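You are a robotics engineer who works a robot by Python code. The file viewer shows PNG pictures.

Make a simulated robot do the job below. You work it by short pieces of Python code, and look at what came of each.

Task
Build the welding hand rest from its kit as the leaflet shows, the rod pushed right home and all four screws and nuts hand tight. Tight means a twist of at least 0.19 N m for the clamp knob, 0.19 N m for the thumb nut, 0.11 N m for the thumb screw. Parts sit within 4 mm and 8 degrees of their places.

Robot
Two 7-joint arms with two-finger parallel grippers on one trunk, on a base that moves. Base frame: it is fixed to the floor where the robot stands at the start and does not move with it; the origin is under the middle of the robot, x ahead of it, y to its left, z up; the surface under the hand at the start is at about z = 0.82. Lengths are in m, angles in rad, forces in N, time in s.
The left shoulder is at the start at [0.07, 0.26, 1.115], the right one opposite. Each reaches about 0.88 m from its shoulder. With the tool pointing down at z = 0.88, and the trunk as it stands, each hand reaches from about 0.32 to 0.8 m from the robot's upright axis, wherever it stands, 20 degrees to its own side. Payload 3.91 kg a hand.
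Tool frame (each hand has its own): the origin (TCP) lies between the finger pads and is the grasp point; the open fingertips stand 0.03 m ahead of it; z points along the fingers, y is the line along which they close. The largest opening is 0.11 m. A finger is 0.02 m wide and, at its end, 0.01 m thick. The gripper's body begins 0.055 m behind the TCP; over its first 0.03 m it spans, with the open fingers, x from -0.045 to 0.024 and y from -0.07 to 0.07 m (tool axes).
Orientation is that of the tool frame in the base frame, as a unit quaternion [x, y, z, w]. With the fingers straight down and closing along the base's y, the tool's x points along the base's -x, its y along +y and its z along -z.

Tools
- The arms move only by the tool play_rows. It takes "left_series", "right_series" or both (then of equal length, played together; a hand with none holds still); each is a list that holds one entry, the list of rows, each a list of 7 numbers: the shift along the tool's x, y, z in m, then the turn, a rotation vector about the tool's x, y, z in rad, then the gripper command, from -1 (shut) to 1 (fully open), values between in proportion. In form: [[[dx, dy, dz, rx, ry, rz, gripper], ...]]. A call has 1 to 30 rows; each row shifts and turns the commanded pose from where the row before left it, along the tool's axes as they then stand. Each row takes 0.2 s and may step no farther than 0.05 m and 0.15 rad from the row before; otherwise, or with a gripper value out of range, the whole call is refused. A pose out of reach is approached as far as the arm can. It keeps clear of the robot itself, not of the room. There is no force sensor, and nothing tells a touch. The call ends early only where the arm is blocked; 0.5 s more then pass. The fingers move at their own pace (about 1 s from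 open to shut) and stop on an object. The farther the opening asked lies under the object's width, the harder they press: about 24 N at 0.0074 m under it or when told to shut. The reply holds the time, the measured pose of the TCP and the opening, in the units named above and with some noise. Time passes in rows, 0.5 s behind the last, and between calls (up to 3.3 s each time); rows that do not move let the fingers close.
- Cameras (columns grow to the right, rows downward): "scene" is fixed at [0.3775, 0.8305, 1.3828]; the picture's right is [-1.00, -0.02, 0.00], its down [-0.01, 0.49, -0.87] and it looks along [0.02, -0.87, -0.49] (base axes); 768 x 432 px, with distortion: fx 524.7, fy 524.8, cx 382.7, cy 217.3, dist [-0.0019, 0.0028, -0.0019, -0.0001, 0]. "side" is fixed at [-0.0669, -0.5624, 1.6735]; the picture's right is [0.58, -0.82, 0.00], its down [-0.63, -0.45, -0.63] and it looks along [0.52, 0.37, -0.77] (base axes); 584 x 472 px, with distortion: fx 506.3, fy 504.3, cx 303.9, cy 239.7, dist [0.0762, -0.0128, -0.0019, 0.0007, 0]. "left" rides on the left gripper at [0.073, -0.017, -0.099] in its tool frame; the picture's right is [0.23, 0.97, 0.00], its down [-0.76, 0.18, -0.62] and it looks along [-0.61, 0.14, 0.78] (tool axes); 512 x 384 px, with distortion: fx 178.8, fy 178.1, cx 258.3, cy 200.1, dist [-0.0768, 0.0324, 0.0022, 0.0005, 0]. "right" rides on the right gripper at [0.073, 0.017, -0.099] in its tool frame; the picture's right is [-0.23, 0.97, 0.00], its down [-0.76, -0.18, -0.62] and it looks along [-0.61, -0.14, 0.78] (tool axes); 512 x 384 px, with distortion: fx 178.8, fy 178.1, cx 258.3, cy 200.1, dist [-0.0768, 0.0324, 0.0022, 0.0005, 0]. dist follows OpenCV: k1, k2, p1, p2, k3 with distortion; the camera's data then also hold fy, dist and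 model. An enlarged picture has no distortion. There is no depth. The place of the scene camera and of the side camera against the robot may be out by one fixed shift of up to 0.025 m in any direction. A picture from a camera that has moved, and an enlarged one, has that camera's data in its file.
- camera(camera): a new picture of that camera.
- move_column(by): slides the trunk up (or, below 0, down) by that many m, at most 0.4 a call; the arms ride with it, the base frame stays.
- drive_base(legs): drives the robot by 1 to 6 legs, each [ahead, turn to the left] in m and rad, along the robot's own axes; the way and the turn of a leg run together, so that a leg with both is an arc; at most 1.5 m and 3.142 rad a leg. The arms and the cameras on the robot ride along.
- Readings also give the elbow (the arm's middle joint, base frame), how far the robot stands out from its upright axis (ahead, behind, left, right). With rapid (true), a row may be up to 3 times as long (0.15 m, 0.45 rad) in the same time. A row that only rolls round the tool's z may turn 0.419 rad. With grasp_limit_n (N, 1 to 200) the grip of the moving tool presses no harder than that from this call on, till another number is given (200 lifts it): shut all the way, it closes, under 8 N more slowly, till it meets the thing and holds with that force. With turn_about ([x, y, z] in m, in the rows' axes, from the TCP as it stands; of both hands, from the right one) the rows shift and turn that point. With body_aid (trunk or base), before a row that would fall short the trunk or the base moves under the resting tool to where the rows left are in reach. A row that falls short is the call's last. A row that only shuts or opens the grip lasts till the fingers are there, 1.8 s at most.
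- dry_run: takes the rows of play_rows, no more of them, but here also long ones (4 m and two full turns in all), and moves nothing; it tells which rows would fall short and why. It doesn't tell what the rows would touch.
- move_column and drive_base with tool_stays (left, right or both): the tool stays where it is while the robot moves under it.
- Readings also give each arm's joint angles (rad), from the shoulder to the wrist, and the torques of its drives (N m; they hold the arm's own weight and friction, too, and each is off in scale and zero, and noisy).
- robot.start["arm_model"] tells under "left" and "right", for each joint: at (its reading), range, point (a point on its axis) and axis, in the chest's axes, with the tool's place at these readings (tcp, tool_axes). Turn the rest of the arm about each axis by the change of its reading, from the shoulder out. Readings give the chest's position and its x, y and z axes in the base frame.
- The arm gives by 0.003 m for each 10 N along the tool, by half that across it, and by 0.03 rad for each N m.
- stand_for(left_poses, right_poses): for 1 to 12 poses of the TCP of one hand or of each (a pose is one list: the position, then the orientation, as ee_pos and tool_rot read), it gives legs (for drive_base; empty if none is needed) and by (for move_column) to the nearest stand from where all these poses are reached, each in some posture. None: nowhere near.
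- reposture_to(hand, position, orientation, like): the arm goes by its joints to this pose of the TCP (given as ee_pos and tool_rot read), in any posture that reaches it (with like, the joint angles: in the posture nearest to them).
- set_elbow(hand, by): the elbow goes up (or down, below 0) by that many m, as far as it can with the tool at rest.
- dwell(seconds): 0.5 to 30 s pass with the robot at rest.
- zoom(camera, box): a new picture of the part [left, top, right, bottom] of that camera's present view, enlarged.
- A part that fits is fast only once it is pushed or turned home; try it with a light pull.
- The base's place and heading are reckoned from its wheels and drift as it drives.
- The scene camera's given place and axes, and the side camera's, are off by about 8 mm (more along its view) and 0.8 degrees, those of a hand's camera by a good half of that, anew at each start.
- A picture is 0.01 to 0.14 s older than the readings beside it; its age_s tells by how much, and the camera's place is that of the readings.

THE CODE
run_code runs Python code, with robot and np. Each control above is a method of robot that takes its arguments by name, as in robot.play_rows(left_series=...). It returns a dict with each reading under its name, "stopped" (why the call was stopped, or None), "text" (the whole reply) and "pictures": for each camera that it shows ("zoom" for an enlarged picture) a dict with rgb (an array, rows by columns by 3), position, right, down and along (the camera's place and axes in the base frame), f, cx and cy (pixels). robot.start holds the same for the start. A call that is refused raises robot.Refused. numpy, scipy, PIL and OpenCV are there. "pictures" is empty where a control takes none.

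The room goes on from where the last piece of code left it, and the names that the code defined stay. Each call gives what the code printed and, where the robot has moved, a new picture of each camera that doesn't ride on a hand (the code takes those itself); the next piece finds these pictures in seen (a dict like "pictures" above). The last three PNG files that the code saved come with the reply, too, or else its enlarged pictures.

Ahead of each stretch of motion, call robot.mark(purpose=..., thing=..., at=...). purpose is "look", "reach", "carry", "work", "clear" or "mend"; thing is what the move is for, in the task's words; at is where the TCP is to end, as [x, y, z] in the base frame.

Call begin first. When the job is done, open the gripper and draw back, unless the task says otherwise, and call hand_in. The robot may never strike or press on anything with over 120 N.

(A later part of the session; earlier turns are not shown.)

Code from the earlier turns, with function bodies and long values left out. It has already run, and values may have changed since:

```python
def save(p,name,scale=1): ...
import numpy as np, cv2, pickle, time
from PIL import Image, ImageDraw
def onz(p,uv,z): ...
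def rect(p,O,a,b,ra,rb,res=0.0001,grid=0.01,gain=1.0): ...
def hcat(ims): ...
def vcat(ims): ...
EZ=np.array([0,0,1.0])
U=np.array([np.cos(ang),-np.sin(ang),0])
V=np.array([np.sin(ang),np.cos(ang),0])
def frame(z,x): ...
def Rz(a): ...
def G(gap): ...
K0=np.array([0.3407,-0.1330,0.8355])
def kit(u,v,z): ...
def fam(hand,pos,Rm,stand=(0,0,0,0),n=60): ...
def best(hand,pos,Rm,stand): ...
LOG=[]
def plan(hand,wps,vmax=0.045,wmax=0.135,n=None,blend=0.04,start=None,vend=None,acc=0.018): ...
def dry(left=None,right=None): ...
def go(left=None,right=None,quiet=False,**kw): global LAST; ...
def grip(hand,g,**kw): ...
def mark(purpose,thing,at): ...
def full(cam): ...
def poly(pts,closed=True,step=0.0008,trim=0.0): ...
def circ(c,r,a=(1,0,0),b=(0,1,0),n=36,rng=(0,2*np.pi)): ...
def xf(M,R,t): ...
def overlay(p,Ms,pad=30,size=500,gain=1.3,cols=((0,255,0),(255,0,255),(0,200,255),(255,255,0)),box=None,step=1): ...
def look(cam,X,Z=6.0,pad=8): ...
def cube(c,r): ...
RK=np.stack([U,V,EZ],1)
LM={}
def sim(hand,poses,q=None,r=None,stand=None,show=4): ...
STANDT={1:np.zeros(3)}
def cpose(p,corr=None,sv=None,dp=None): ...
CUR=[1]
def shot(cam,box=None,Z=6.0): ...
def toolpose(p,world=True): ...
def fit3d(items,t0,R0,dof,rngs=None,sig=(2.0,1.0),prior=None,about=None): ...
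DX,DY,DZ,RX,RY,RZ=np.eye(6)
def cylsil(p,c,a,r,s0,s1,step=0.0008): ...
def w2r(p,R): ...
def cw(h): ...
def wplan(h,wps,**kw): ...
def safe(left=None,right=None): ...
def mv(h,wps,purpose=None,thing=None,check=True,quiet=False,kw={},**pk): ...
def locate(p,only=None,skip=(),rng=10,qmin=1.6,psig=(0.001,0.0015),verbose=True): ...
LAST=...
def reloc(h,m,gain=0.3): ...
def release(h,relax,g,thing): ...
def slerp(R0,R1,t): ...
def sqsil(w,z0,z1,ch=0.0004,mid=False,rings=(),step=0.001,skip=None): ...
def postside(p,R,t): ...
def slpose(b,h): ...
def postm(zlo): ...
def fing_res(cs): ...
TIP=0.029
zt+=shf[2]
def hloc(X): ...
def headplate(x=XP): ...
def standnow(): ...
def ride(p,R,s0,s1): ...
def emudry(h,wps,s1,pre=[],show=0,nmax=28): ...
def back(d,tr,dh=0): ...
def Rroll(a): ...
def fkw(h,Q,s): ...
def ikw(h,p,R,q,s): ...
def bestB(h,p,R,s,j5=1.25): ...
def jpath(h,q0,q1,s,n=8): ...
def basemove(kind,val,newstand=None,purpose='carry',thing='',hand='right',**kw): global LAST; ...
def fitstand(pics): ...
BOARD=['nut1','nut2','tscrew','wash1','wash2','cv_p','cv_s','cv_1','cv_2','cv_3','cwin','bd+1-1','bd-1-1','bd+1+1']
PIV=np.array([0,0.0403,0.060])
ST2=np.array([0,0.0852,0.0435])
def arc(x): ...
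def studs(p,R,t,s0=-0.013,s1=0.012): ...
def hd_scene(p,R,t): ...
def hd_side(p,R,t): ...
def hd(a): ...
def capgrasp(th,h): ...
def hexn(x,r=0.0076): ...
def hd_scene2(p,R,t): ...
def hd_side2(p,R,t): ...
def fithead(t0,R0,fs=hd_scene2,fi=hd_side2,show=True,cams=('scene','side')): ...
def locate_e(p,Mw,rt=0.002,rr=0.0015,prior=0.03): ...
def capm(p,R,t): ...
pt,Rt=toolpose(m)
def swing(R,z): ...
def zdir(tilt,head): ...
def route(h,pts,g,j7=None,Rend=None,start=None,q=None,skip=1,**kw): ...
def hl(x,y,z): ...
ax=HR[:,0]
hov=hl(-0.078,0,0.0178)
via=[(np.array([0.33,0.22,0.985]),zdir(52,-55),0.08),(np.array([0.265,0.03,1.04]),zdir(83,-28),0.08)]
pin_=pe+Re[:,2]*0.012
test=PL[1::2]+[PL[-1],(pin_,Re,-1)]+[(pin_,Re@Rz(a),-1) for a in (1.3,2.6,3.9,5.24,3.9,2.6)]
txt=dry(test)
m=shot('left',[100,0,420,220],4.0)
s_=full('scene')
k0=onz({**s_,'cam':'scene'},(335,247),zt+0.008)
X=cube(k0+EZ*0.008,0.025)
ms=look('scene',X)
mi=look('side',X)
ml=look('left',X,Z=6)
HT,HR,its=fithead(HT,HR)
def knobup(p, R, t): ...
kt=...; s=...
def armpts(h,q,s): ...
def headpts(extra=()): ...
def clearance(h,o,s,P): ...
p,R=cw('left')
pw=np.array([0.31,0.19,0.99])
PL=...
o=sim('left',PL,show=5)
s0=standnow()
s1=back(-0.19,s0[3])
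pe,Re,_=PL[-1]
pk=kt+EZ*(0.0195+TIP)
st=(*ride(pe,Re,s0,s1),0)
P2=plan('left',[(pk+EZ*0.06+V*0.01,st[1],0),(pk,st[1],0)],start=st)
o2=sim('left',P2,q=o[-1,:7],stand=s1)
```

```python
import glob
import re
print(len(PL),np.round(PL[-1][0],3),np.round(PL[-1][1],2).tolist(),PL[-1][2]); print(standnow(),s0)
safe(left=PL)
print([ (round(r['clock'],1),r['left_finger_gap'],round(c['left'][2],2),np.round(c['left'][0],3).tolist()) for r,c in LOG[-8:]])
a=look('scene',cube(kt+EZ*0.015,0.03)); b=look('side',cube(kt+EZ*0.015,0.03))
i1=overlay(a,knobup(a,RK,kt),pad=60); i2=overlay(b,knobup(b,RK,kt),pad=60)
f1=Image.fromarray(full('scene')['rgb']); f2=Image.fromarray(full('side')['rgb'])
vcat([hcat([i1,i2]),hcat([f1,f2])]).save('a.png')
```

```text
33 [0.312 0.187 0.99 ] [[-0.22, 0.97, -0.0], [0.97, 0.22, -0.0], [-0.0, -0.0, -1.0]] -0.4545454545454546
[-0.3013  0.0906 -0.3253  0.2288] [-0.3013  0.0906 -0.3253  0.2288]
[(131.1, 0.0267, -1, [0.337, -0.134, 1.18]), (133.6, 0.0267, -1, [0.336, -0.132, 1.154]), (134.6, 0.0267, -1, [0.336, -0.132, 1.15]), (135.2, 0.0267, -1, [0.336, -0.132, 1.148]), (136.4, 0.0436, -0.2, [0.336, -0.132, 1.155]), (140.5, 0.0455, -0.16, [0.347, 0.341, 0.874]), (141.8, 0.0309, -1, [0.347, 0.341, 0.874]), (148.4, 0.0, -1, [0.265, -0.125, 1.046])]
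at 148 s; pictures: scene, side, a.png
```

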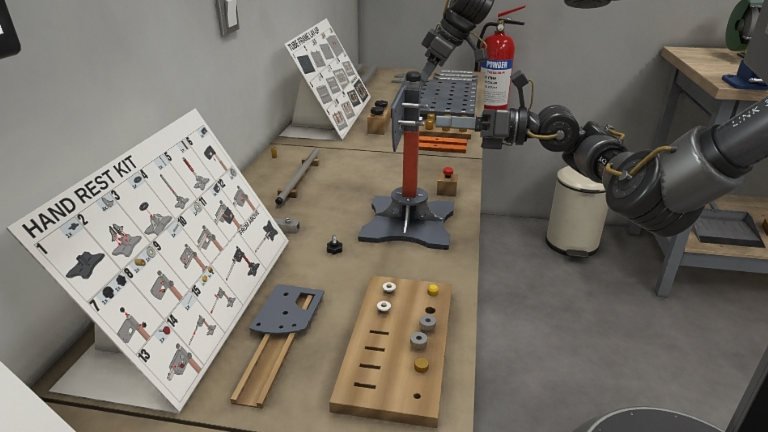

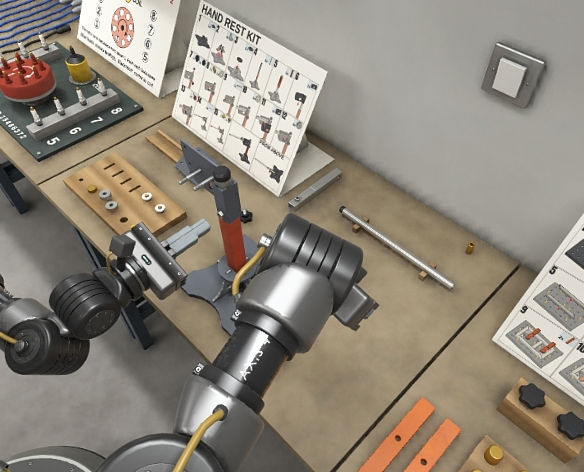

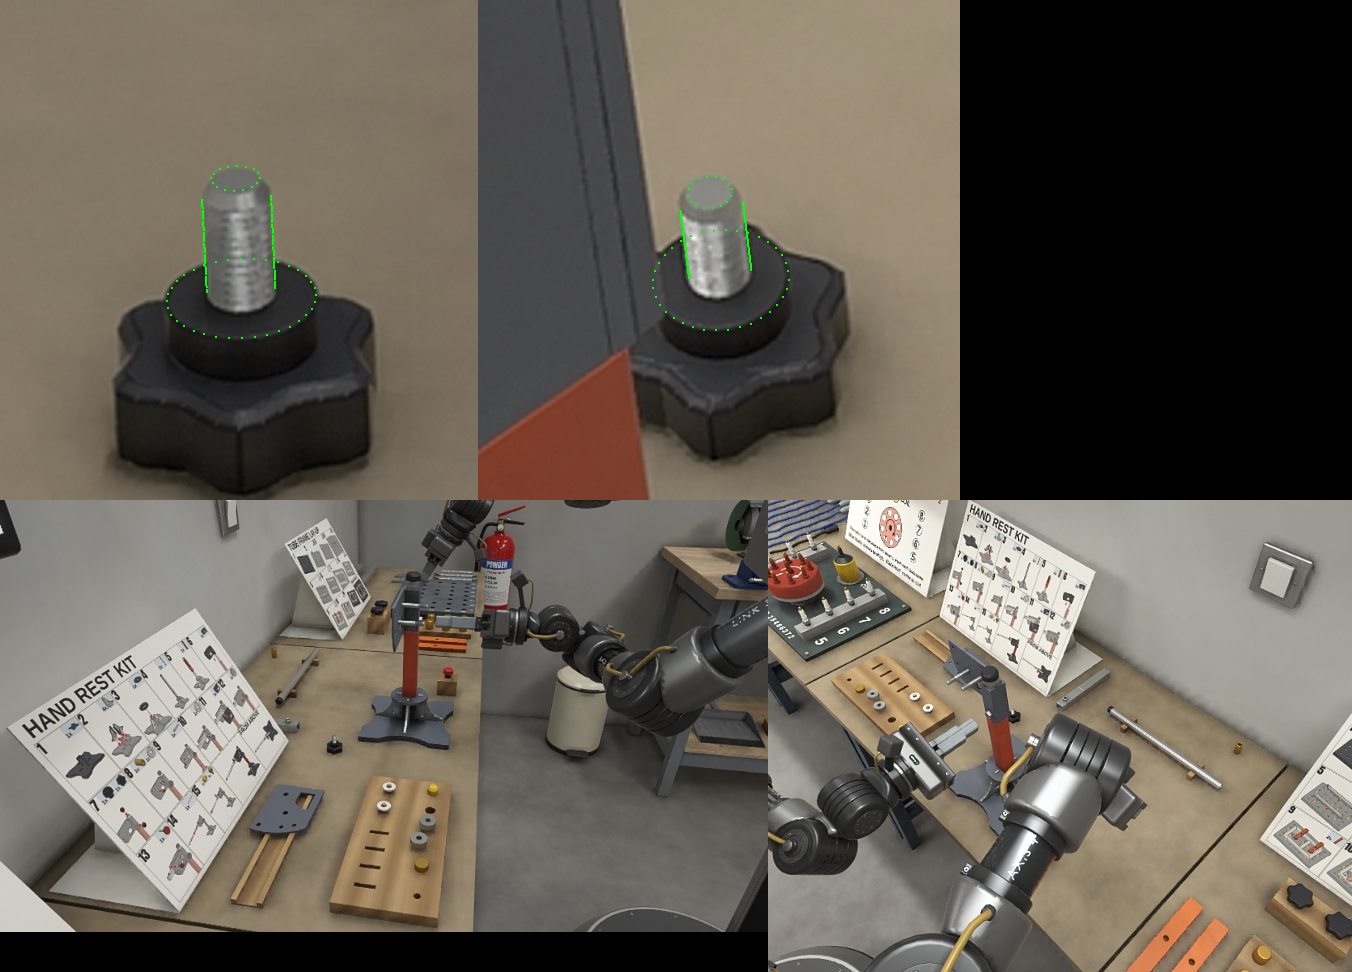

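```python
s1=back(-0.19,0.0) if False else None
import dis
print(back(0.19,0.0), back(-0.19,0.0), back(0,0.23))
```

```text
[-0.4813  0.1513 -0.3253  0.    ] [-0.1213  0.0299 -0.3253  0.    ] [-0.3013  0.0906 -0.3253  0.23  ]
at 148 s; pictures: none, as the robot has not moved
```

```python
mark('mend','clamp knob',kt+EZ*(0.0195+TIP))
r=go(left=PL)
if not r['stopped']:
    basemove('drive',[[0.19,0]],newstand=3,purpose='mend',thing='clamp knob',hand='left')
print(standnow(),CUR,STANDT)
for h in('left','right'): print(h,np.round(cw(h)[0],4))
Image.fromarray(full('left')['rgb']).resize((1024,768)).save('a.png')
```

```text
left p [0.3118 0.1876 0.9898] err mm [ 0.2  0.2 -0.2] mrad [-6.4 -3.2  1.3] read err [ 0.6 -0.2 -1. ] gap 0.0318 q [1.56, 0.61, -1.86, 1.57, -1.27, -0.01, 1.51]
clock 156.1 chest z 1.3388 stopped None
drive None [-0.1232  0.0307 -0.3276  0.2235]
left p [0.4894 0.1273 0.9885] err mm [ 1.6  0.6 -1.5] mrad [-0.7  4.9 -0. ] read err [ 1.1 -0.5 -1.1] gap 0.0298 q [1.56, 0.61, -1.86, 1.56, -1.27, -0.0, 1.5]
right p [ 0.4791 -0.4655  1.0578] err mm [ 2.4 -2.2 -2.2] mrad [1.2 1.8 1.6] read err [ 2.  -2.5 -1.4] gap 0.0347 q [1.3, 0.51, -1.13, 1.15, -1.22, -0.57, 1.88]
clock 158.1 chest z 1.3372 stopped None
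[-0.1232  0.0307 -0.3276  0.2235] [3] {1: array([0., 0., 0.]), 0: array([-0.0005, -0.0001,  0.0013]), 2: array([-0.0017,  0.0027, -0.0006]), 3: array([-0.0017,  0.0027, -0.0006])}
left [0.4862 0.1292 0.99  ]
right [ 0.4748 -0.4608  1.06  ]
at 158 s; pictures: scene, side, a.png
```

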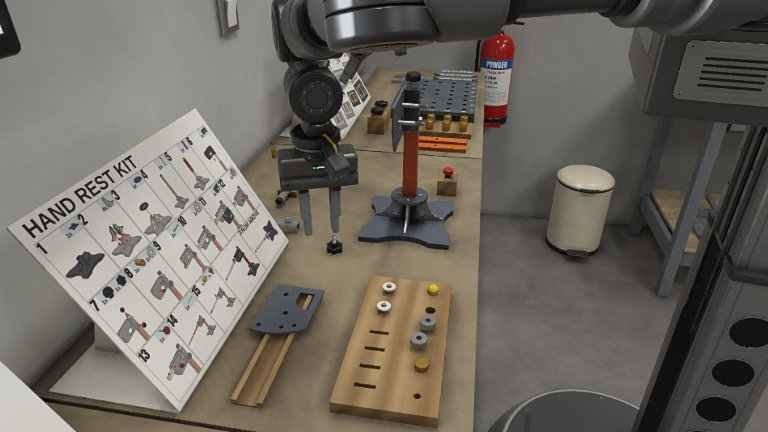

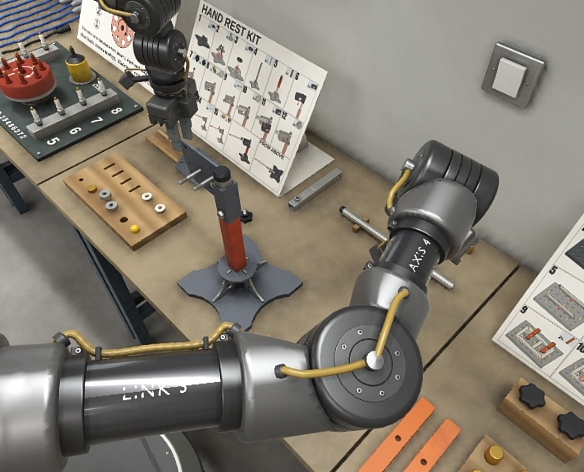

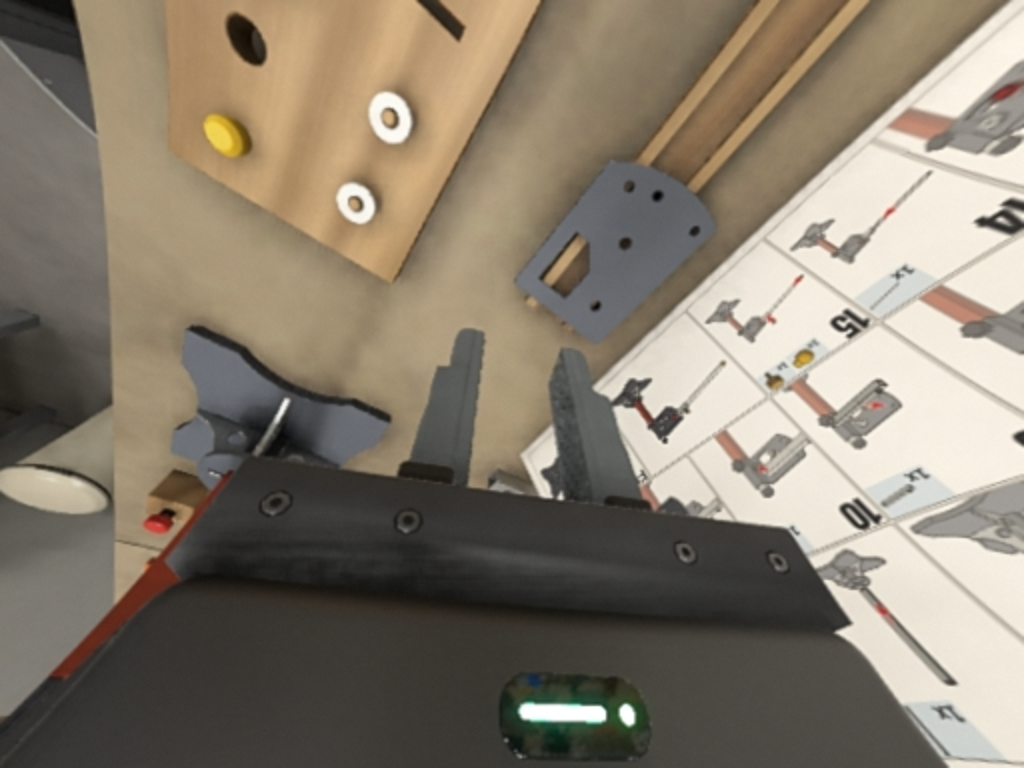

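```python
print(list(LM.keys())); print(BOARD)
mL=shot('left',[60,0,400,200],3.0)
locate(mL,skip=[n for n in LM if n.startswith('bd')],rng=20,psig=(.005,.005))
print(mL.get('dp'))
Rg=cw('left')[1]; print(np.round(Rg,3))
pg=kt+EZ*(0.0195+TIP)
for tilt in (0,):
    ps=wplan('left',[(pg+V*0.07+EZ*0.045,Rg,None,0.05),(pg+EZ*0.028,Rg,None)])
    print(len(ps),dry(left=ps+[w2r(pg,Rg)+(ps[-1][2],)]))
    o=sim('left',ps+[w2r(pg,Rg)+(ps[-1][2],)],show=3)
    print(clearance('left',o,standnow(),headpts()))
save(mL,'a.png')
```

```text
['slot0', 'slot1', 'slot2', 'slot3', 'bc+1+1', 'bd+1+1', 'bc+1-1', 'bd+1-1', 'bc-1+1', 'bd-1+1', 'bc-1-1', 'bd-1-1', 'sock', 'cv_p', 'cv_s', 'cv_1', 'cv_2', 'cv_3', 'nut1', 'nut2', 'tscrew', 'cwin', 'wash1', 'wash2', 'or1', 'or2']
['nut1', 'nut2', 'tscrew', 'wash1', 'wash2', 'cv_p', 'cv_s', 'cv_1', 'cv_2', 'cv_3', 'cwin', 'bd+1-1', 'bd-1-1', 'bd+1+1']
locate dp [-1.2 -1.  -0.1 -0.2 -1.1  2.1] {'slot1': 8.8, 'slot2': 14.7, 'slot3': 21.2, 'bc+1+1': 12.0, 'bc-1+1': 0.3, 'bc-1-1': 19.8, 'cv_p': 0.3, 'cv_s': 0.1, 'cv_1': 0.3, 'cv_2': 0.1, 'cv_3': 0.5, 'cwin': 0.5, 'wash1': 0.3, 'wash2': 0.2}
[-0.0012 -0.001  -0.0001 -0.0002 -0.0011  0.0021]
[[-0.221  0.975 -0.   ]
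 [ 0.975  0.221 -0.   ]
 [-0.    -0.    -1.   ]]
8 every row is in reach
[[ 1.48  0.45 -1.88  1.38 -1.21 -0.02  1.49  0.    0.4   0.27  1.29]
 [ 1.39  0.2  -1.91  1.07 -1.16  0.02  1.46  0.    0.39  0.18  1.26]
 [ 1.34  0.11 -1.94  0.92 -1.11  0.04  1.42  0.    0.38  0.15  1.24]]
[100.  86.  66.  52.  48.  49.  51.  52.  43.]
at 158 s; pictures: scene, side, a.png
```

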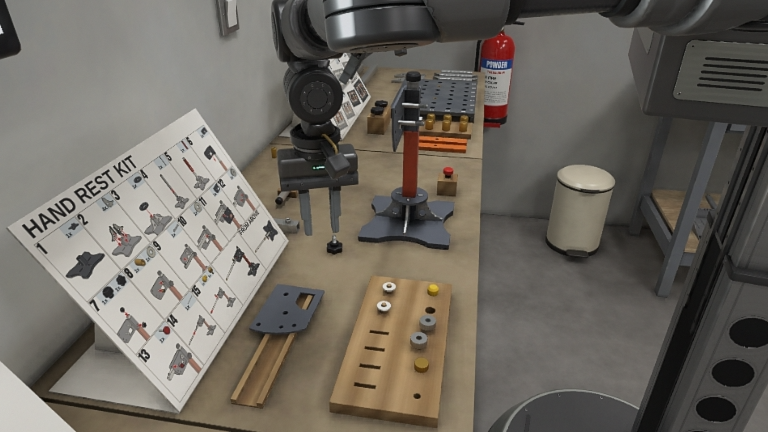

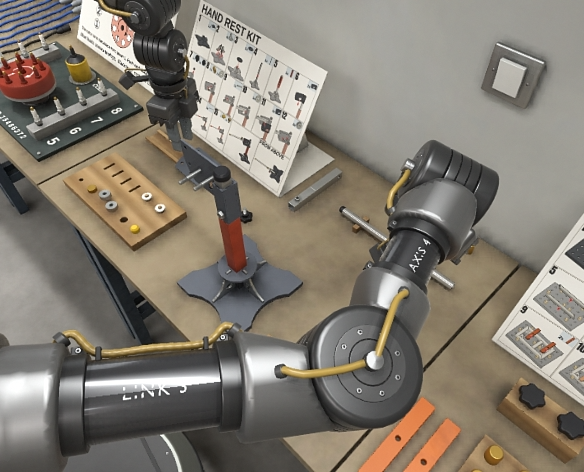

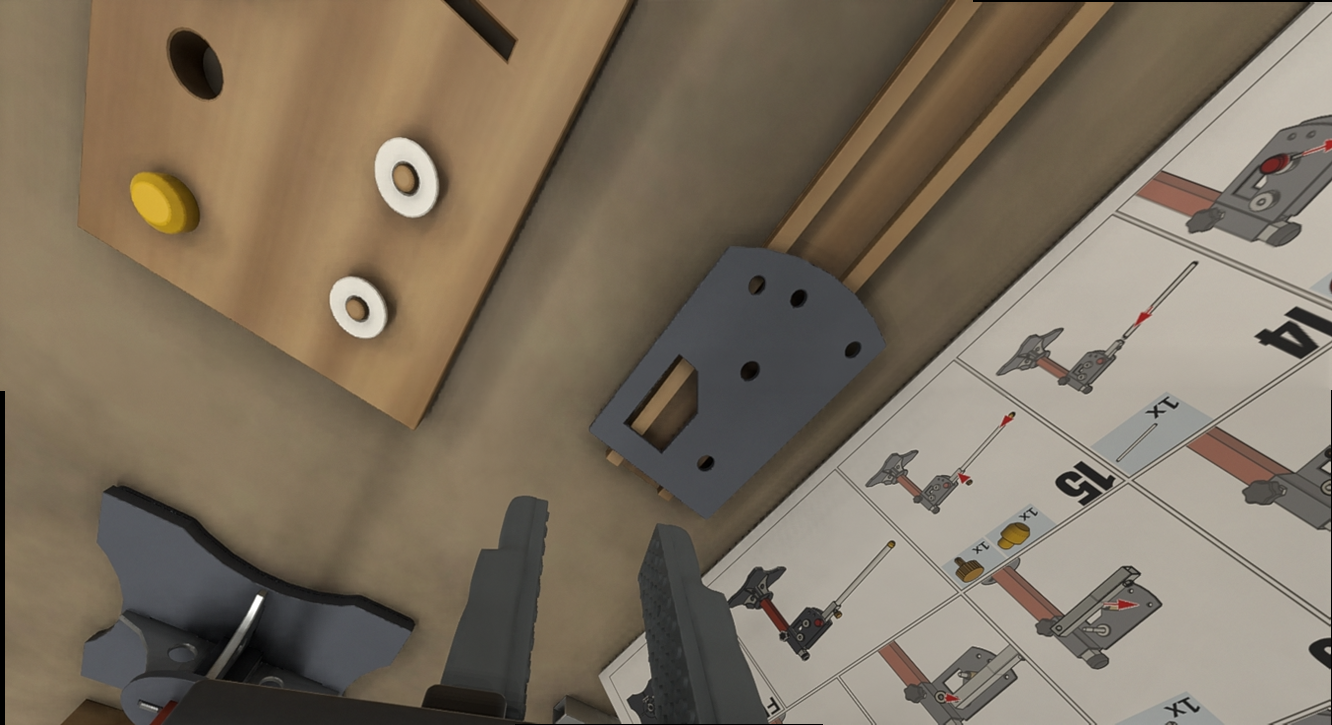

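```python
fitstand([mL]); print(STANDT[3])
Rg=cw('left')[1]
mv('left',[(pg+V*0.07+EZ*0.045,Rg,None,0.05),(pg+EZ*0.022,Rg,None)],'mend','clamp knob')
a=look('scene',cube(kt+EZ*0.03,0.035)); 
m=shot('left',[150,120,370,280],4.0)
i1=rect(a,kt,-U,EZ,(-0.04,0.04),(-0.005,0.075),res=0.00012,gain=1.3)
i2=overlay(m,knobup(m,RK,kt),pad=120,size=660)
hcat([i1,i2]).save('a.png')
```

```text
stand 3 [-2.3671  0.7742  1.5318] [-0.  0. -0.]
[-0.0024  0.0008  0.0015]
left p [ 0.4887 -0.0302  0.8907] err mm [-0.6  0.2  0.5] mrad [-1.2  3.2 -0.8] read err [-0.3  1.6  0.5] gap 0.0298 q [1.34, 0.12, -1.9, 0.92, -1.15, 0.03, 1.4]
clock 160.6 chest z 1.3481 stopped None
at 161 s; pictures: scene, side, a.png
```

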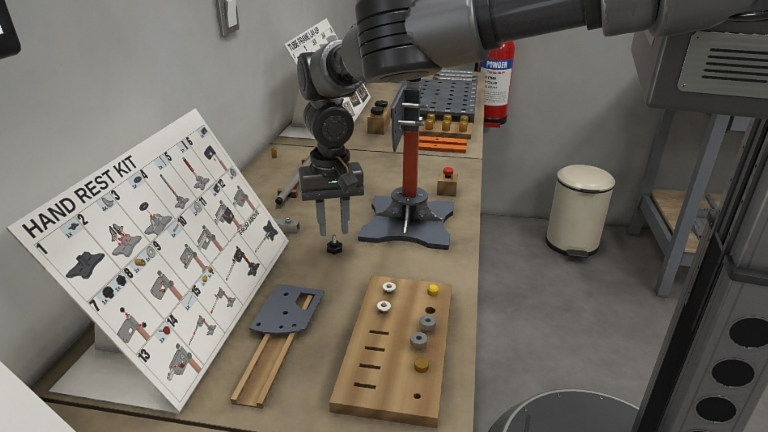

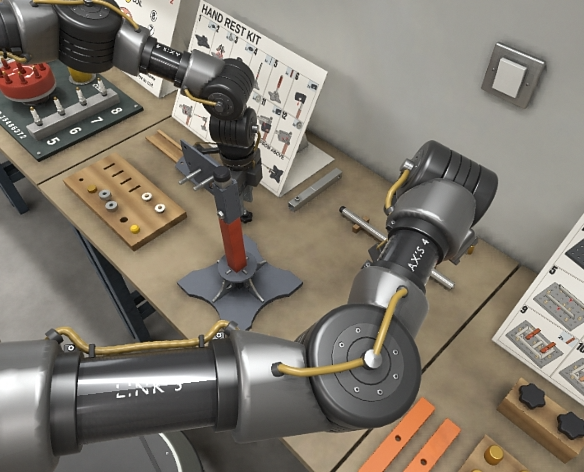

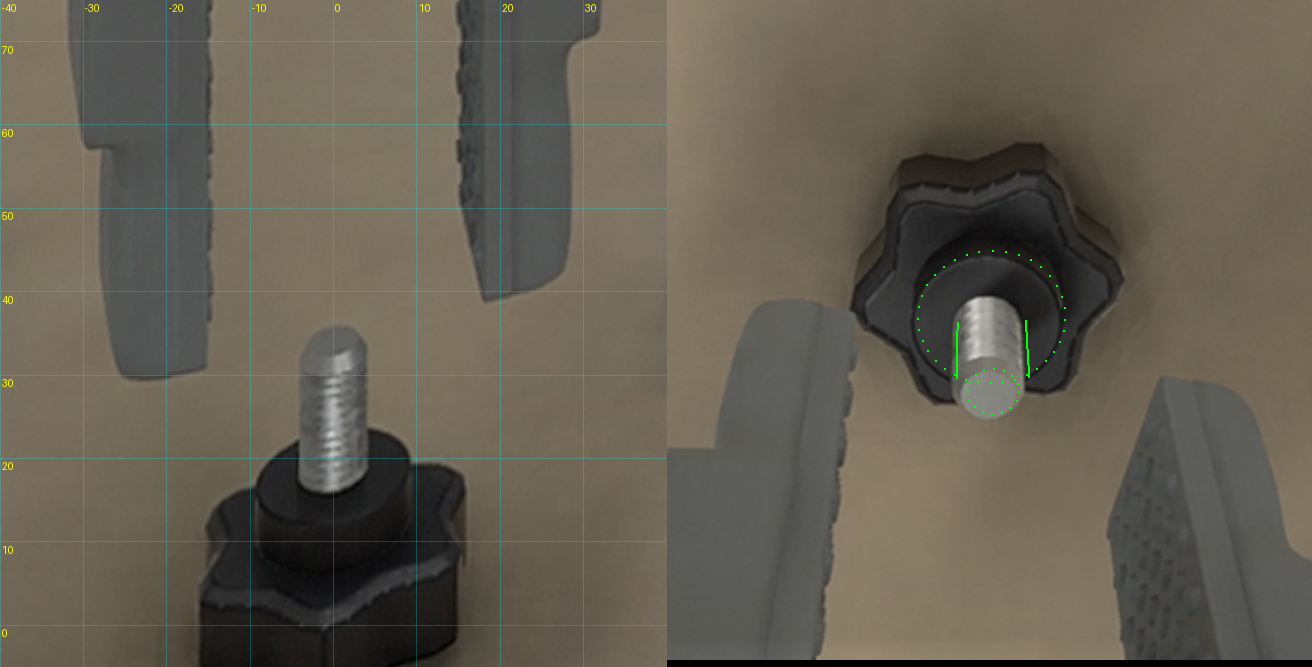

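```python
mv('left',[(pg+EZ*0.0005,Rg,G(0.024))],'mend','clamp knob',vmax=0.02,acc=0.01)
a=look('scene',cube(kt+EZ*0.03,0.035)); 
m=shot('left',[150,120,370,280],4.0)
i1=rect(a,kt,-U,EZ,(-0.04,0.04),(-0.005,0.075),res=0.00012,gain=1.3)
i2=overlay(m,knobup(m,RK,kt),pad=120,size=660)
hcat([i1,i2]).save('a.png')
print(toolpose(m)[0]-kt)
```

```text
left p [ 0.4895 -0.0286  0.8684] err mm [ 0.2  1.8 -0.3] mrad [-2.1  4.8  2. ] read err [0.6 0.6 1.6] gap 0.0242 q [1.3, 0.09, -1.92, 0.84, -1.12, 0.04, 1.36]
clock 162.2 chest z 1.348 stopped None
[0.0002 0.0018 0.0487]
at 162 s; pictures: scene, side, a.png
```

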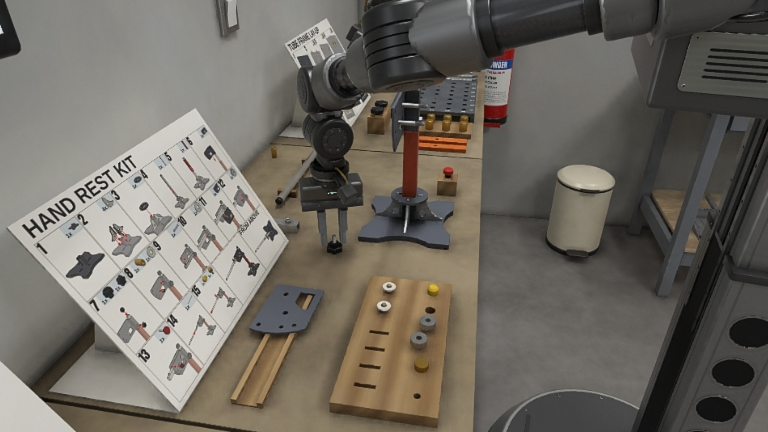

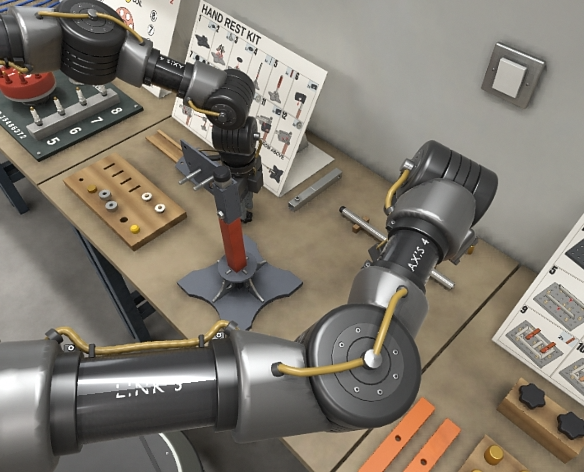

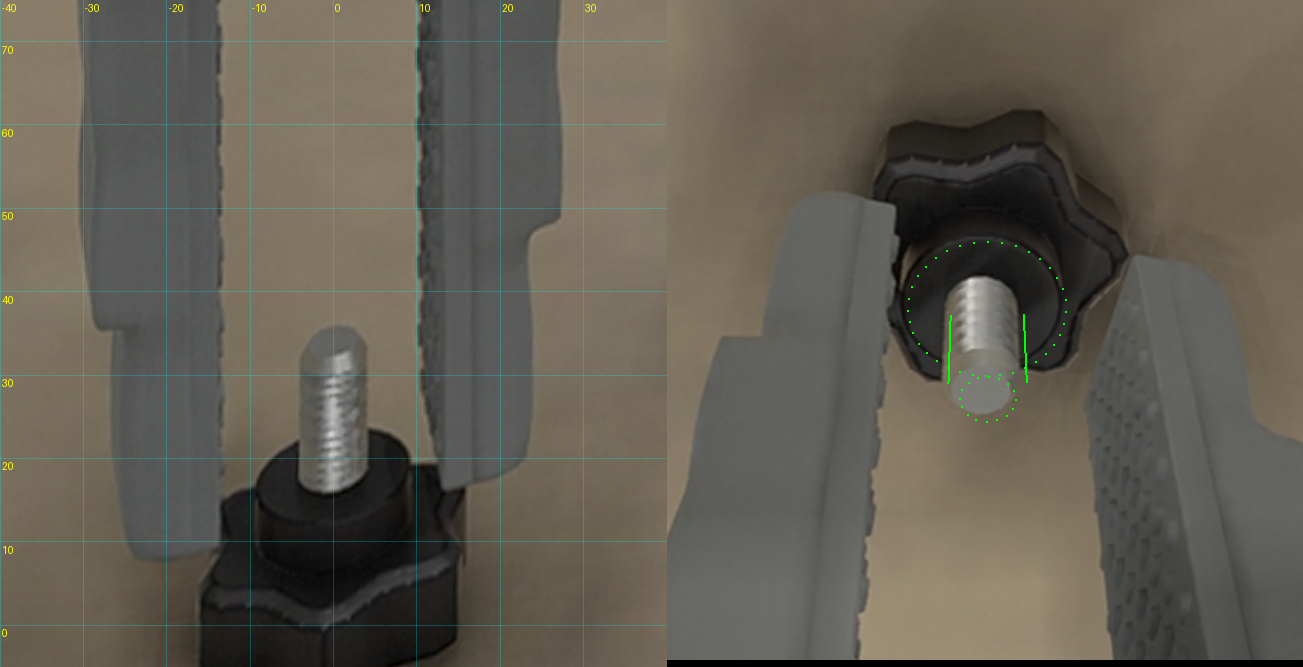

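```python
r=grip('left',-1,grasp_limit_n=12)
m=shot('left',[150,120,370,280],4.0)
i0=overlay(m,knobup(m,RK,kt),pad=120,size=600)
i0.save('a.png')
```

```text
left p [ 0.4895 -0.0286  0.868 ] err mm [ 0.2  1.9 -0.7] mrad [-1.8  4.9  2. ] read err [0.5 0.6 1.2] gap 0.0064 q [1.3, 0.09, -1.92, 0.84, -1.12, 0.04, 1.36]
clock 163.4 chest z 1.3481 stopped None
at 163 s; pictures: scene, side, a.png
```

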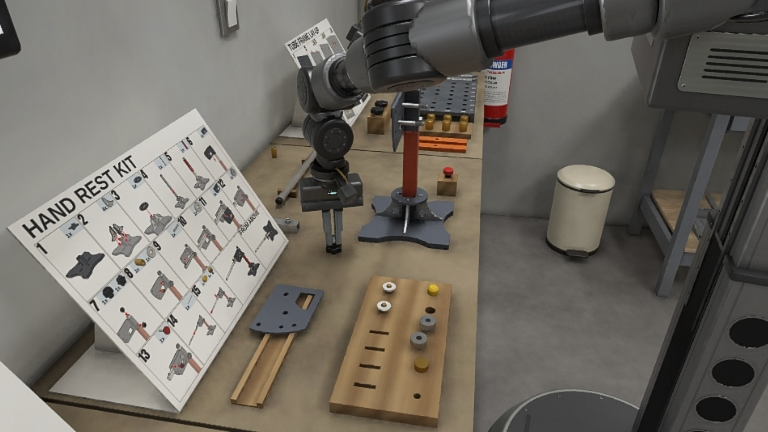

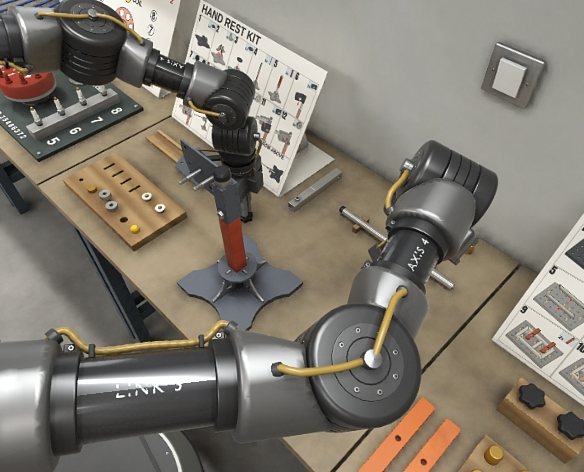

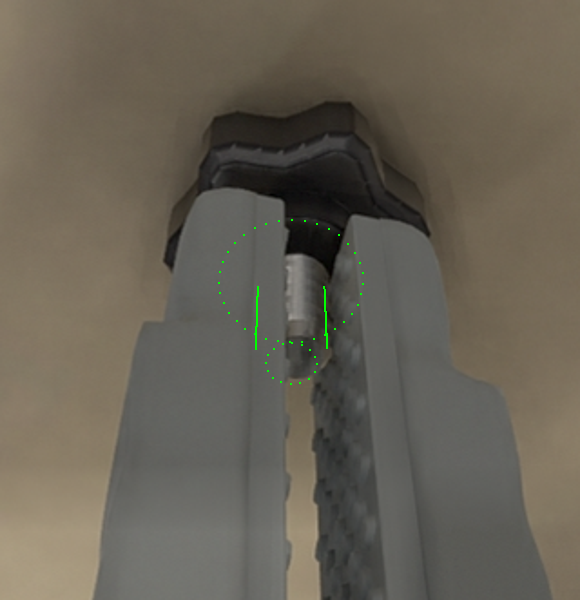

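```python
sB=back(0,0.2288)
am=robot.start['arm_model']
print({h:[np.round(j['range'],2).tolist() for j in am[h]['joints']] if 'joints' in am[h] else list(am[h].keys()) for h in('left','right')})
sc=full('scene'); print([np.round(RK.T@(onz(sc,uv,zt)-K0),3) for uv in((477,400),(481,160))])
import time
t=time.time()
zl=zdir(90,-109); Rl=frame(zl,EZ)
print(best('left',np.array([0.24,0.03,1.0])-zl*0.04,Rl,sB)); print(time.time()-t)
f=fam('left',np.array([0.24,0.03,1.0])-zl*0.04,Rl,sB); print(type(f),np.round(np.array(f)[::4],2) if len(f) else None)
```

```text
{'left': ['at', 'range', 'point', 'axis', 'slides', 'tcp', 'tool_axes'], 'right': ['at', 'range', 'point', 'axis', 'slides', 'tcp', 'tool_axes']}
[array([-0.152,  0.448, -0.012]), array([-0.145, -0.364, -0.012])]
(np.float64(1.0342204924155316), array([ 0.8208,  0.7094, -1.2585,  1.2957, -0.4319,  0.9706, -2.4754]), array([0.1382, 0.4535, 1.1408]))
0.06428647041320801
Traceback (most recent call last):
  File "code104", line 9, in <module>
    f=fam('left',np.array([0.24,0.03,1.0])-zl*0.04,Rl,sB); print(type(f),np.round(np.array(f)[::4],2) if len(f) else None)
                                                                                  ~~~~~~~~^^^
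ValueError: setting an array element with a sequence. The requested array has an inhomogeneous shape after 2 dimensions. The detected shape was (2, 55) + inhomogeneous part.
at 163 s; pictures: none, as the robot has not moved
```

```python
print(np.round(am['left']['range'],2).tolist()); print(np.round(am['right']['range'],2).tolist())
print(np.array(f[0]).shape,np.array(f[1]).shape)
for H in ([0.25,0.03,1.0],[0.22,0.0,1.0],[0.25,0.05,0.96],[0.2,-0.03,1.05]):
  for tilt in (60,75,90):
    for head in (-85,-100,-115):
        zl=zdir(tilt,head); H=np.array(H)
        bl=best('left',H-zl*0.04,frame(zl,EZ),sB); br=best('right',H+zl*0.017,frame(-zl,EZ),sB)
        fm=lambda b: 'None' if b is None or b[1] is None else '%.2f %s'%(b[0],np.round(b[1][:6],1).tolist())
        print(H,tilt,head,'L',fm(bl),'R',fm(br))
```

```text
[[-1.15, 2.97], [-0.4, 2.57], [-2.57, 2.57], [0.03, 2.51], [-1.47, 1.47], [-2.01, 2.01], [-3.0, 3.0]]
[[-1.15, 2.97], [-0.4, 2.57], [-2.57, 2.57], [0.03, 2.51], [-1.47, 1.47], [-2.01, 2.01], [-3.0, 3.0]]
(55, 7) (55, 3)
[0.25 0.03 1.  ] 60 -85 L 0.64 [0.7, 0.8, -0.9, 1.9, -0.7, -0.1] R None
[0.25 0.03 1.  ] 60 -100 L 0.83 [1.0, 0.8, -1.3, 1.7, -0.6, 0.3] R None
[0.25 0.03 1.  ] 60 -115 L 0.87 [1.3, 0.7, -1.6, 1.5, -0.6, 0.6] R 0.39 [0.7, -0.0, -1.2, 0.7, 0.0, 1.2]
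[0.25 0.03 1.  ] 75 -85 L 0.75 [0.4, 0.7, -0.6, 1.8, -0.7, 0.1] R None
[0.25 0.03 1.  ] 75 -100 L 0.94 [0.8, 0.8, -1.2, 1.6, -0.5, 0.5] R 0.45 [0.9, 0.1, -1.5, 0.7, 0.0, 1.2]
[0.25 0.03 1.  ] 75 -115 L 1.00 [1.1, 0.7, -1.6, 1.3, -0.5, 0.9] R 0.57 [0.8, 0.2, -1.4, 1.1, 0.2, 0.8]
[0.25 0.03 1.  ] 90 -85 L 0.88 [0.9, 0.8, -1.7, 1.6, 0.4, 0.5] R 0.36 [1.1, -0.0, -1.8, 0.6, 0.0, 1.3]
[0.25 0.03 1.  ] 90 -100 L 1.10 [0.7, 0.8, -1.1, 1.4, -0.3, 0.8] R 0.57 [1.0, 0.2, -1.6, 1.0, -0.1, 0.9]
[0.25 0.03 1.  ] 90 -115 L 0.87 [0.9, 0.6, -1.3, 1.1, -0.6, 1.1] R 0.67 [0.9, 0.3, -1.6, 1.3, 0.1, 0.5]
[0.22 0.   1.  ] 60 -85 L 0.57 [0.6, 0.7, -0.9, 1.9, -0.7, -0.2] R None
[0.22 0.   1.  ] 60 -100 L 0.75 [0.9, 0.8, -1.2, 1.8, -0.7, 0.2] R 0.42 [0.8, 0.0, -1.3, 0.6, -0.1, 1.5]
[0.22 0.   1.  ] 60 -115 L 0.92 [1.2, 0.7, -1.6, 1.6, -0.5, 0.5] R 0.53 [0.6, 0.1, -1.2, 0.9, 0.1, 1.1]
[0.22 0.   1.  ] 75 -85 L 0.67 [0.3, 0.6, -0.5, 1.8, -0.7, 0.0] R 0.39 [0.9, -0.0, -1.6, 0.5, 0.0, 1.6]
[0.22 0.   1.  ] 75 -100 L 0.86 [0.7, 0.8, -1.0, 1.7, -0.6, 0.4] R 0.60 [0.8, 0.2, -1.4, 0.9, -0.1, 1.1]
[0.22 0.   1.  ] 75 -115 L 1.02 [1.1, 0.7, -1.5, 1.4, -0.4, 0.8] R 0.69 [0.7, 0.3, -1.5, 1.2, 0.2, 0.8]
[0.22 0.   1.  ] 90 -85 L 0.82 [0.2, 0.6, -0.5, 1.7, -0.6, 0.3] R 0.54 [1.1, 0.1, -1.8, 0.8, 0.0, 1.2]
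[0.22 0.   1.  ] 90 -100 L 1.01 [0.6, 0.7, -1.0, 1.5, -0.4, 0.7] R 0.70 [1.0, 0.3, -1.6, 1.2, -0.1, 0.8]
[0.22 0.   1.  ] 90 -115 L 0.98 [0.9, 0.6, -1.4, 1.3, -0.4, 1.0] R 0.79 [0.9, 0.4, -1.5, 1.4, 0.1, 0.5]
[0.25 0.05 0.96] 60 -85 L 0.72 [0.5, 0.8, -0.8, 1.8, -0.7, -0.0] R None
[0.25 0.05 0.96] 60 -100 L 0.89 [1.0, 0.8, -1.4, 1.6, -0.5, 0.4] R None
[0.25 0.05 0.96] 60 -115 L 0.88 [1.2, 0.7, -1.7, 1.4, -0.6, 0.7] R None
[0.25 0.05 0.96] 75 -85 L 0.84 [0.4, 0.8, -0.7, 1.7, -0.6, 0.2] R None
[0.25 0.05 0.96] 75 -100 L 1.03 [0.8, 0.8, -1.3, 1.5, -0.4, 0.6] R 0.24 [0.8, -0.2, -1.5, 0.3, -0.0, 1.4]
[0.25 0.05 0.96] 75 -115 L 0.98 [1.1, 0.7, -1.6, 1.2, -0.5, 1.0] R 0.46 [0.7, 0.1, -1.4, 0.8, 0.1, 0.9]
[0.25 0.05 0.96] 90 -85 L 1.00 [0.3, 0.7, -0.7, 1.5, -0.4, 0.6] R None
[0.25 0.05 0.96] 90 -100 L 1.11 [0.7, 0.7, -1.2, 1.3, -0.3, 0.9] R 0.47 [0.9, 0.1, -1.7, 0.8, 0.0, 0.9]
[0.25 0.05 0.96] 90 -115 L 0.75 [0.9, 0.6, -1.4, 0.9, -0.6, 1.3] R 0.59 [0.8, 0.2, -1.5, 1.1, 0.0, 0.5]
[ 0.2  -0.03  1.05] 60 -85 L 0.45 [0.7, 0.7, -0.8, 2.1, -0.9, -0.3] R 0.43 [0.8, 0.1, -1.4, 0.7, 0.0, 1.6]
[ 0.2  -0.03  1.05] 60 -100 L 0.63 [0.9, 0.7, -1.1, 1.9, -0.8, 0.0] R 0.64 [0.7, 0.2, -1.3, 1.0, 0.2, 1.2]
[ 0.2  -0.03  1.05] 60 -115 L 0.81 [1.3, 0.7, -1.6, 1.7, -0.5, 0.4] R 0.71 [0.7, 0.3, -1.3, 1.2, 0.4, 0.9]
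[ 0.2  -0.03  1.05] 75 -85 L 0.53 [0.4, 0.5, -0.5, 2.0, -0.8, -0.2] R 0.64 [1.0, 0.2, -1.6, 1.0, -0.0, 1.3]
[ 0.2  -0.03  1.05] 75 -100 L 0.71 [0.7, 0.7, -0.9, 1.8, -0.7, 0.2] R 0.77 [0.9, 0.4, -1.5, 1.2, 0.2, 1.0]
[ 0.2  -0.03  1.05] 75 -115 L 0.92 [1.1, 0.7, -1.4, 1.6, -0.5, 0.6] R 0.84 [0.8, 0.4, -1.5, 1.5, 0.2, 0.6]
[ 0.2  -0.03  1.05] 90 -85 L 0.66 [0.2, 0.4, -0.3, 1.9, -0.8, 0.1] R 0.71 [1.2, 0.3, -1.7, 1.1, -0.1, 1.1]
[ 0.2  -0.03  1.05] 90 -100 L 0.84 [0.5, 0.6, -0.8, 1.7, -0.6, 0.5] R 0.84 [1.1, 0.4, -1.6, 1.4, -0.1, 0.7]
[ 0.2  -0.03  1.05] 90 -115 L 1.06 [0.9, 0.7, -1.3, 1.5, -0.4, 0.8] R 0.90 [0.8, 0.5, -1.3, 1.6, -0.2, 0.4]
at 163 s; pictures: none, as the robot has not moved
```

```python
pL,RL=cw('left')
wps=[(pL+EZ*0.035+V*0.004,RL,None,0.02),(pL+V*0.08+EZ*0.06,RL,None,0.04),(np.array([0.486,0.10,0.965]),RL,None)]
ps=wplan('left',wps,vmax=0.04); o=sim('left',ps,show=0); print(len(ps),clearance('left',o,standnow(),headpts()))
mv('left',wps,'mend','clamp knob',vmax=0.04)
m2=shot('left',[150,120,370,280],4.0)
box=None
def crop(m,c,r=0.03,size=600):
    return overlay(m,circ(c,0.0001),pad=int(m['f']*r/np.linalg.norm(c-cpose(m)[1])),size=size)
t,R=toolpose(m); t2,R2=toolpose(m2)
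hcat([crop(m,t+R[:,2]*0.03),crop(m2,t2+R2[:,2]*0.03)]).save('a.png')
```

```text
8 [46. 51. 44. 51. 62. 72. 79. 81.]
left p [0.4888 0.0997 0.9658] err mm [0.3 1.2 0.8] mrad [-0.8  4.   1.5] read err [0.6 1.5 0. ] gap 0.0064 q [1.5, 0.52, -1.87, 1.45, -1.23, -0.02, 1.49]
clock 165.4 chest z 1.3459 stopped None
at 165 s; pictures: scene, side, a.png
```

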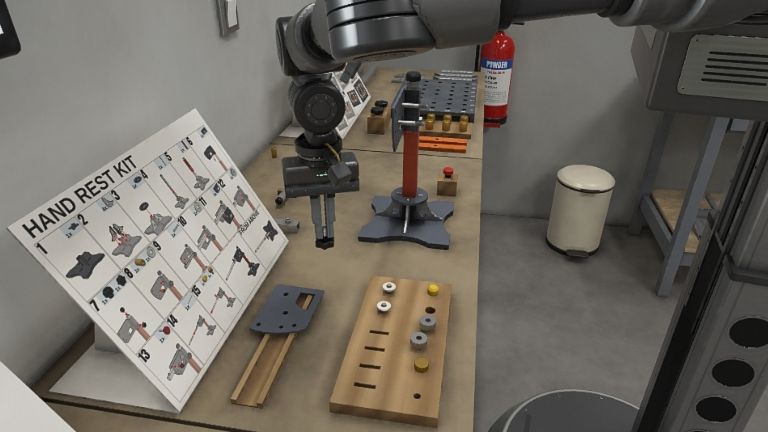

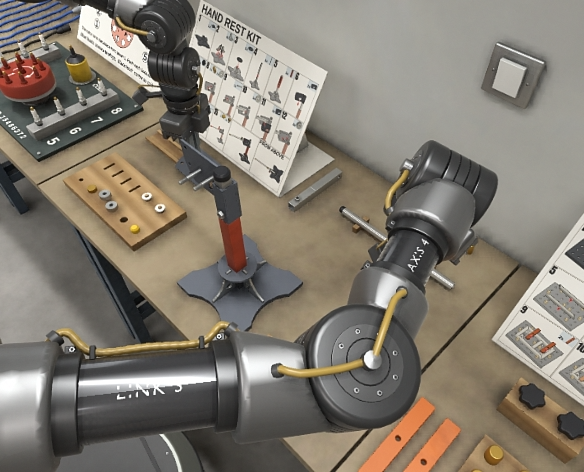

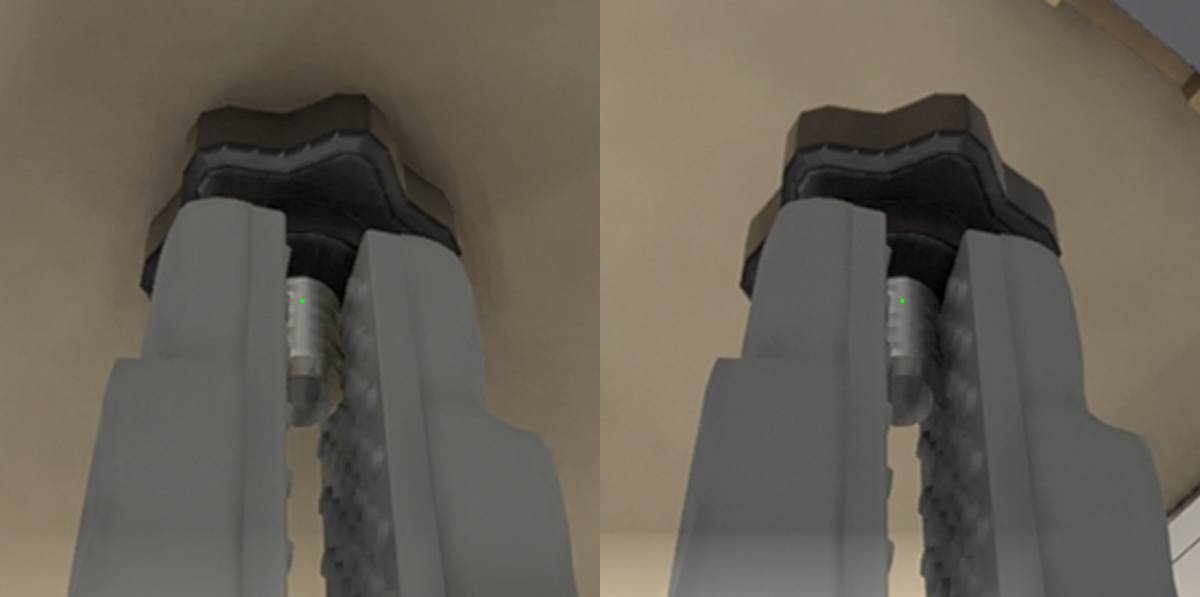

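```python
basemove('drive',[[-0.19,0]],newstand=4,purpose='mend',thing='clamp knob',hand='left')
mL=shot('left',[60,0,420,220],3.0)
locate(mL,skip=[n for n in LM if n.startswith('bd') or n.startswith('slot') or n.startswith('bc')],rng=20,psig=(.005,.005))
fitstand([mL]); print(STANDT[4],standnow())
save(mL,'a.png')
```

```text
drive None [-0.3052  0.0924 -0.3266  0.2314]
left p [0.3113 0.1607 0.9658] err mm [0.5 1.  0.8] mrad [-2.4  4.5 -0.2] read err [-0.   0.3 -1. ] gap 0.0064 q [1.5, 0.52, -1.87, 1.45, -1.23, -0.02, 1.49]
right p [ 0.2983 -0.4034  1.0588] err mm [-1.4 -1.3 -1.2] mrad [ 1.7 -2.  -0.6] read err [-0.9 -2.3  0.2] gap 0.0347 q [1.29, 0.51, -1.13, 1.14, -1.21, -0.57, 1.87]
clock 167.7 chest z 1.3451 stopped None
locate dp [ 0.4  0.7 -0.6  0.1  1.2  0.6] {'cv_p': 0.0, 'cv_s': 0.1, 'cv_1': 0.1, 'cv_2': 0.2, 'cv_3': 0.4, 'nut1': 0.3, 'nut2': 0.6, 'tscrew': 0.5, 'cwin': 0.2, 'wash1': 0.1, 'wash2': 0.0}
stand 4 [-1.9717  1.3789  2.1081] [ 0.  0. -0.]
[-0.002   0.0014  0.0021] [-0.3052  0.0924 -0.3266  0.2314]
at 168 s; pictures: scene, side, a.png
```

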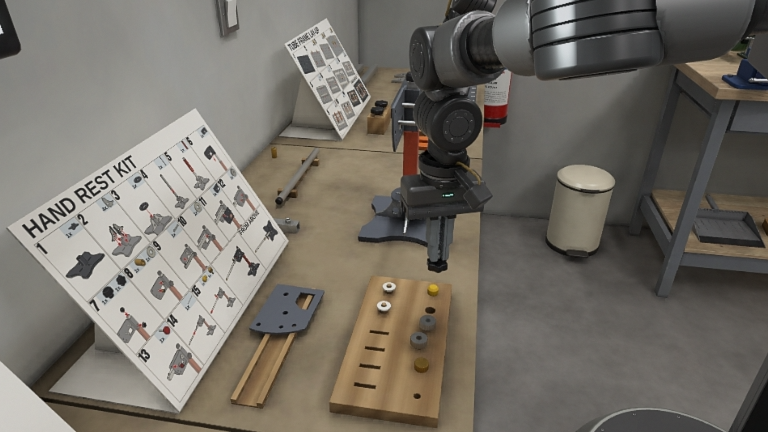

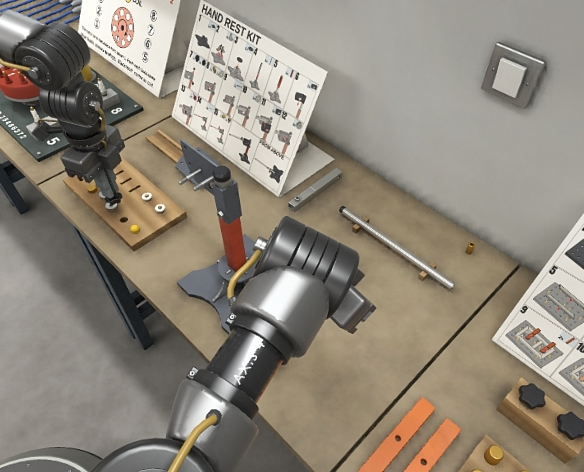

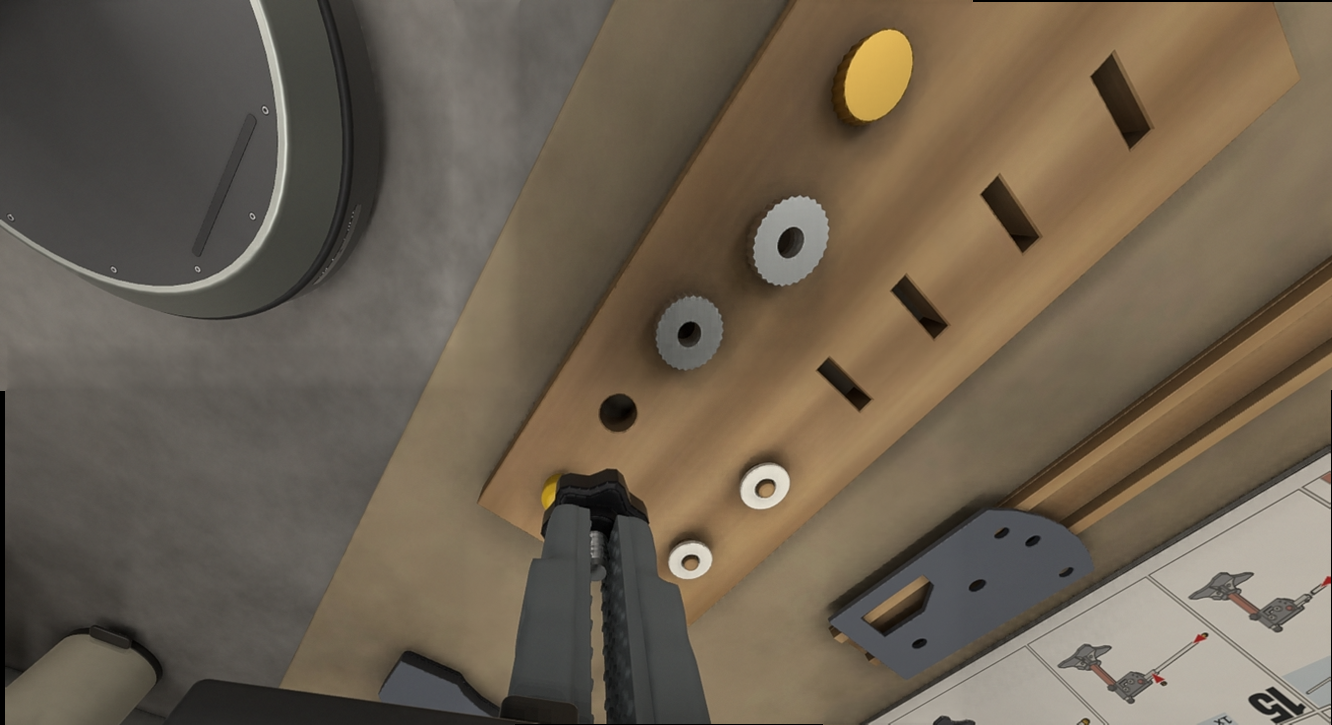

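```python
def starpts(z,r0=0.0153,a=0.0017):
    th=np.arange(24)*np.pi/12; r=r0+a*np.cos(6*th); return np.stack([r*np.cos(th),r*np.sin(th),np.full(24,z)],1)
def starm(p,R,t):
    """knob frame: origin centre of the star's outer face, z toward the stem"""
    c=R.T@(cpose(p)[1]-t); out=[]
    P0=starpts(0.0005); P1=starpts(0.0115)
    near,far=(P0,P1) if c[2]<0.006 else (P1,P0)
    for i in range(24):
        j=(i+1)%24; n=np.cross(P0[j]-P0[i],[0,0,1]); vis=n@(c-P0[i])>0
        if vis: out.append(poly([far[i],far[j]],closed=False))
        else: out.append(poly([near[i],near[j]],closed=False))
    return xf(np.concatenate(out),R,t)
m2=shot('left',[150,120,370,280],4.0); t2,R2=toolpose(m2)
Rk=R2@np.diag([1,-1,-1.])@Rz(np.radians(-10)); tk=t2+R2@np.array([-0.001,0,0.0485])
a=look('scene',cube(tk,0.03))
def starvis(p,R,t):
    M=starm(p,R,t); loc=(M[:,:3]-t2)@R2; return M[loc[:,0]>0.004]
tk2,Rk2,v,s=fit3d([(m2,starvis)],tk,Rk,[DX,DY,RZ],[0.002,0.002,0.15]); print(v,s)
KL=(R2.T@(tk2-t2),R2.T@Rk2); print(KL)
hcat([overlay(m2,starm(m2,Rk2,tk2),pad=60,size=600),overlay(a,starm(a,Rk2,tk2),pad=60,size=600)]).save('a.png')
```

```text
[-0.0008 -0.0004 -0.0049] 1.3377214607715802
(array([-0.0018,  0.0002,  0.0485]), array([[ 0.9839,  0.1785, -0.    ],
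       [ 0.1785, -0.9839, -0.    ],
       [ 0.    ,  0.    , -1.    ]]))
at 168 s; pictures: a.png
```

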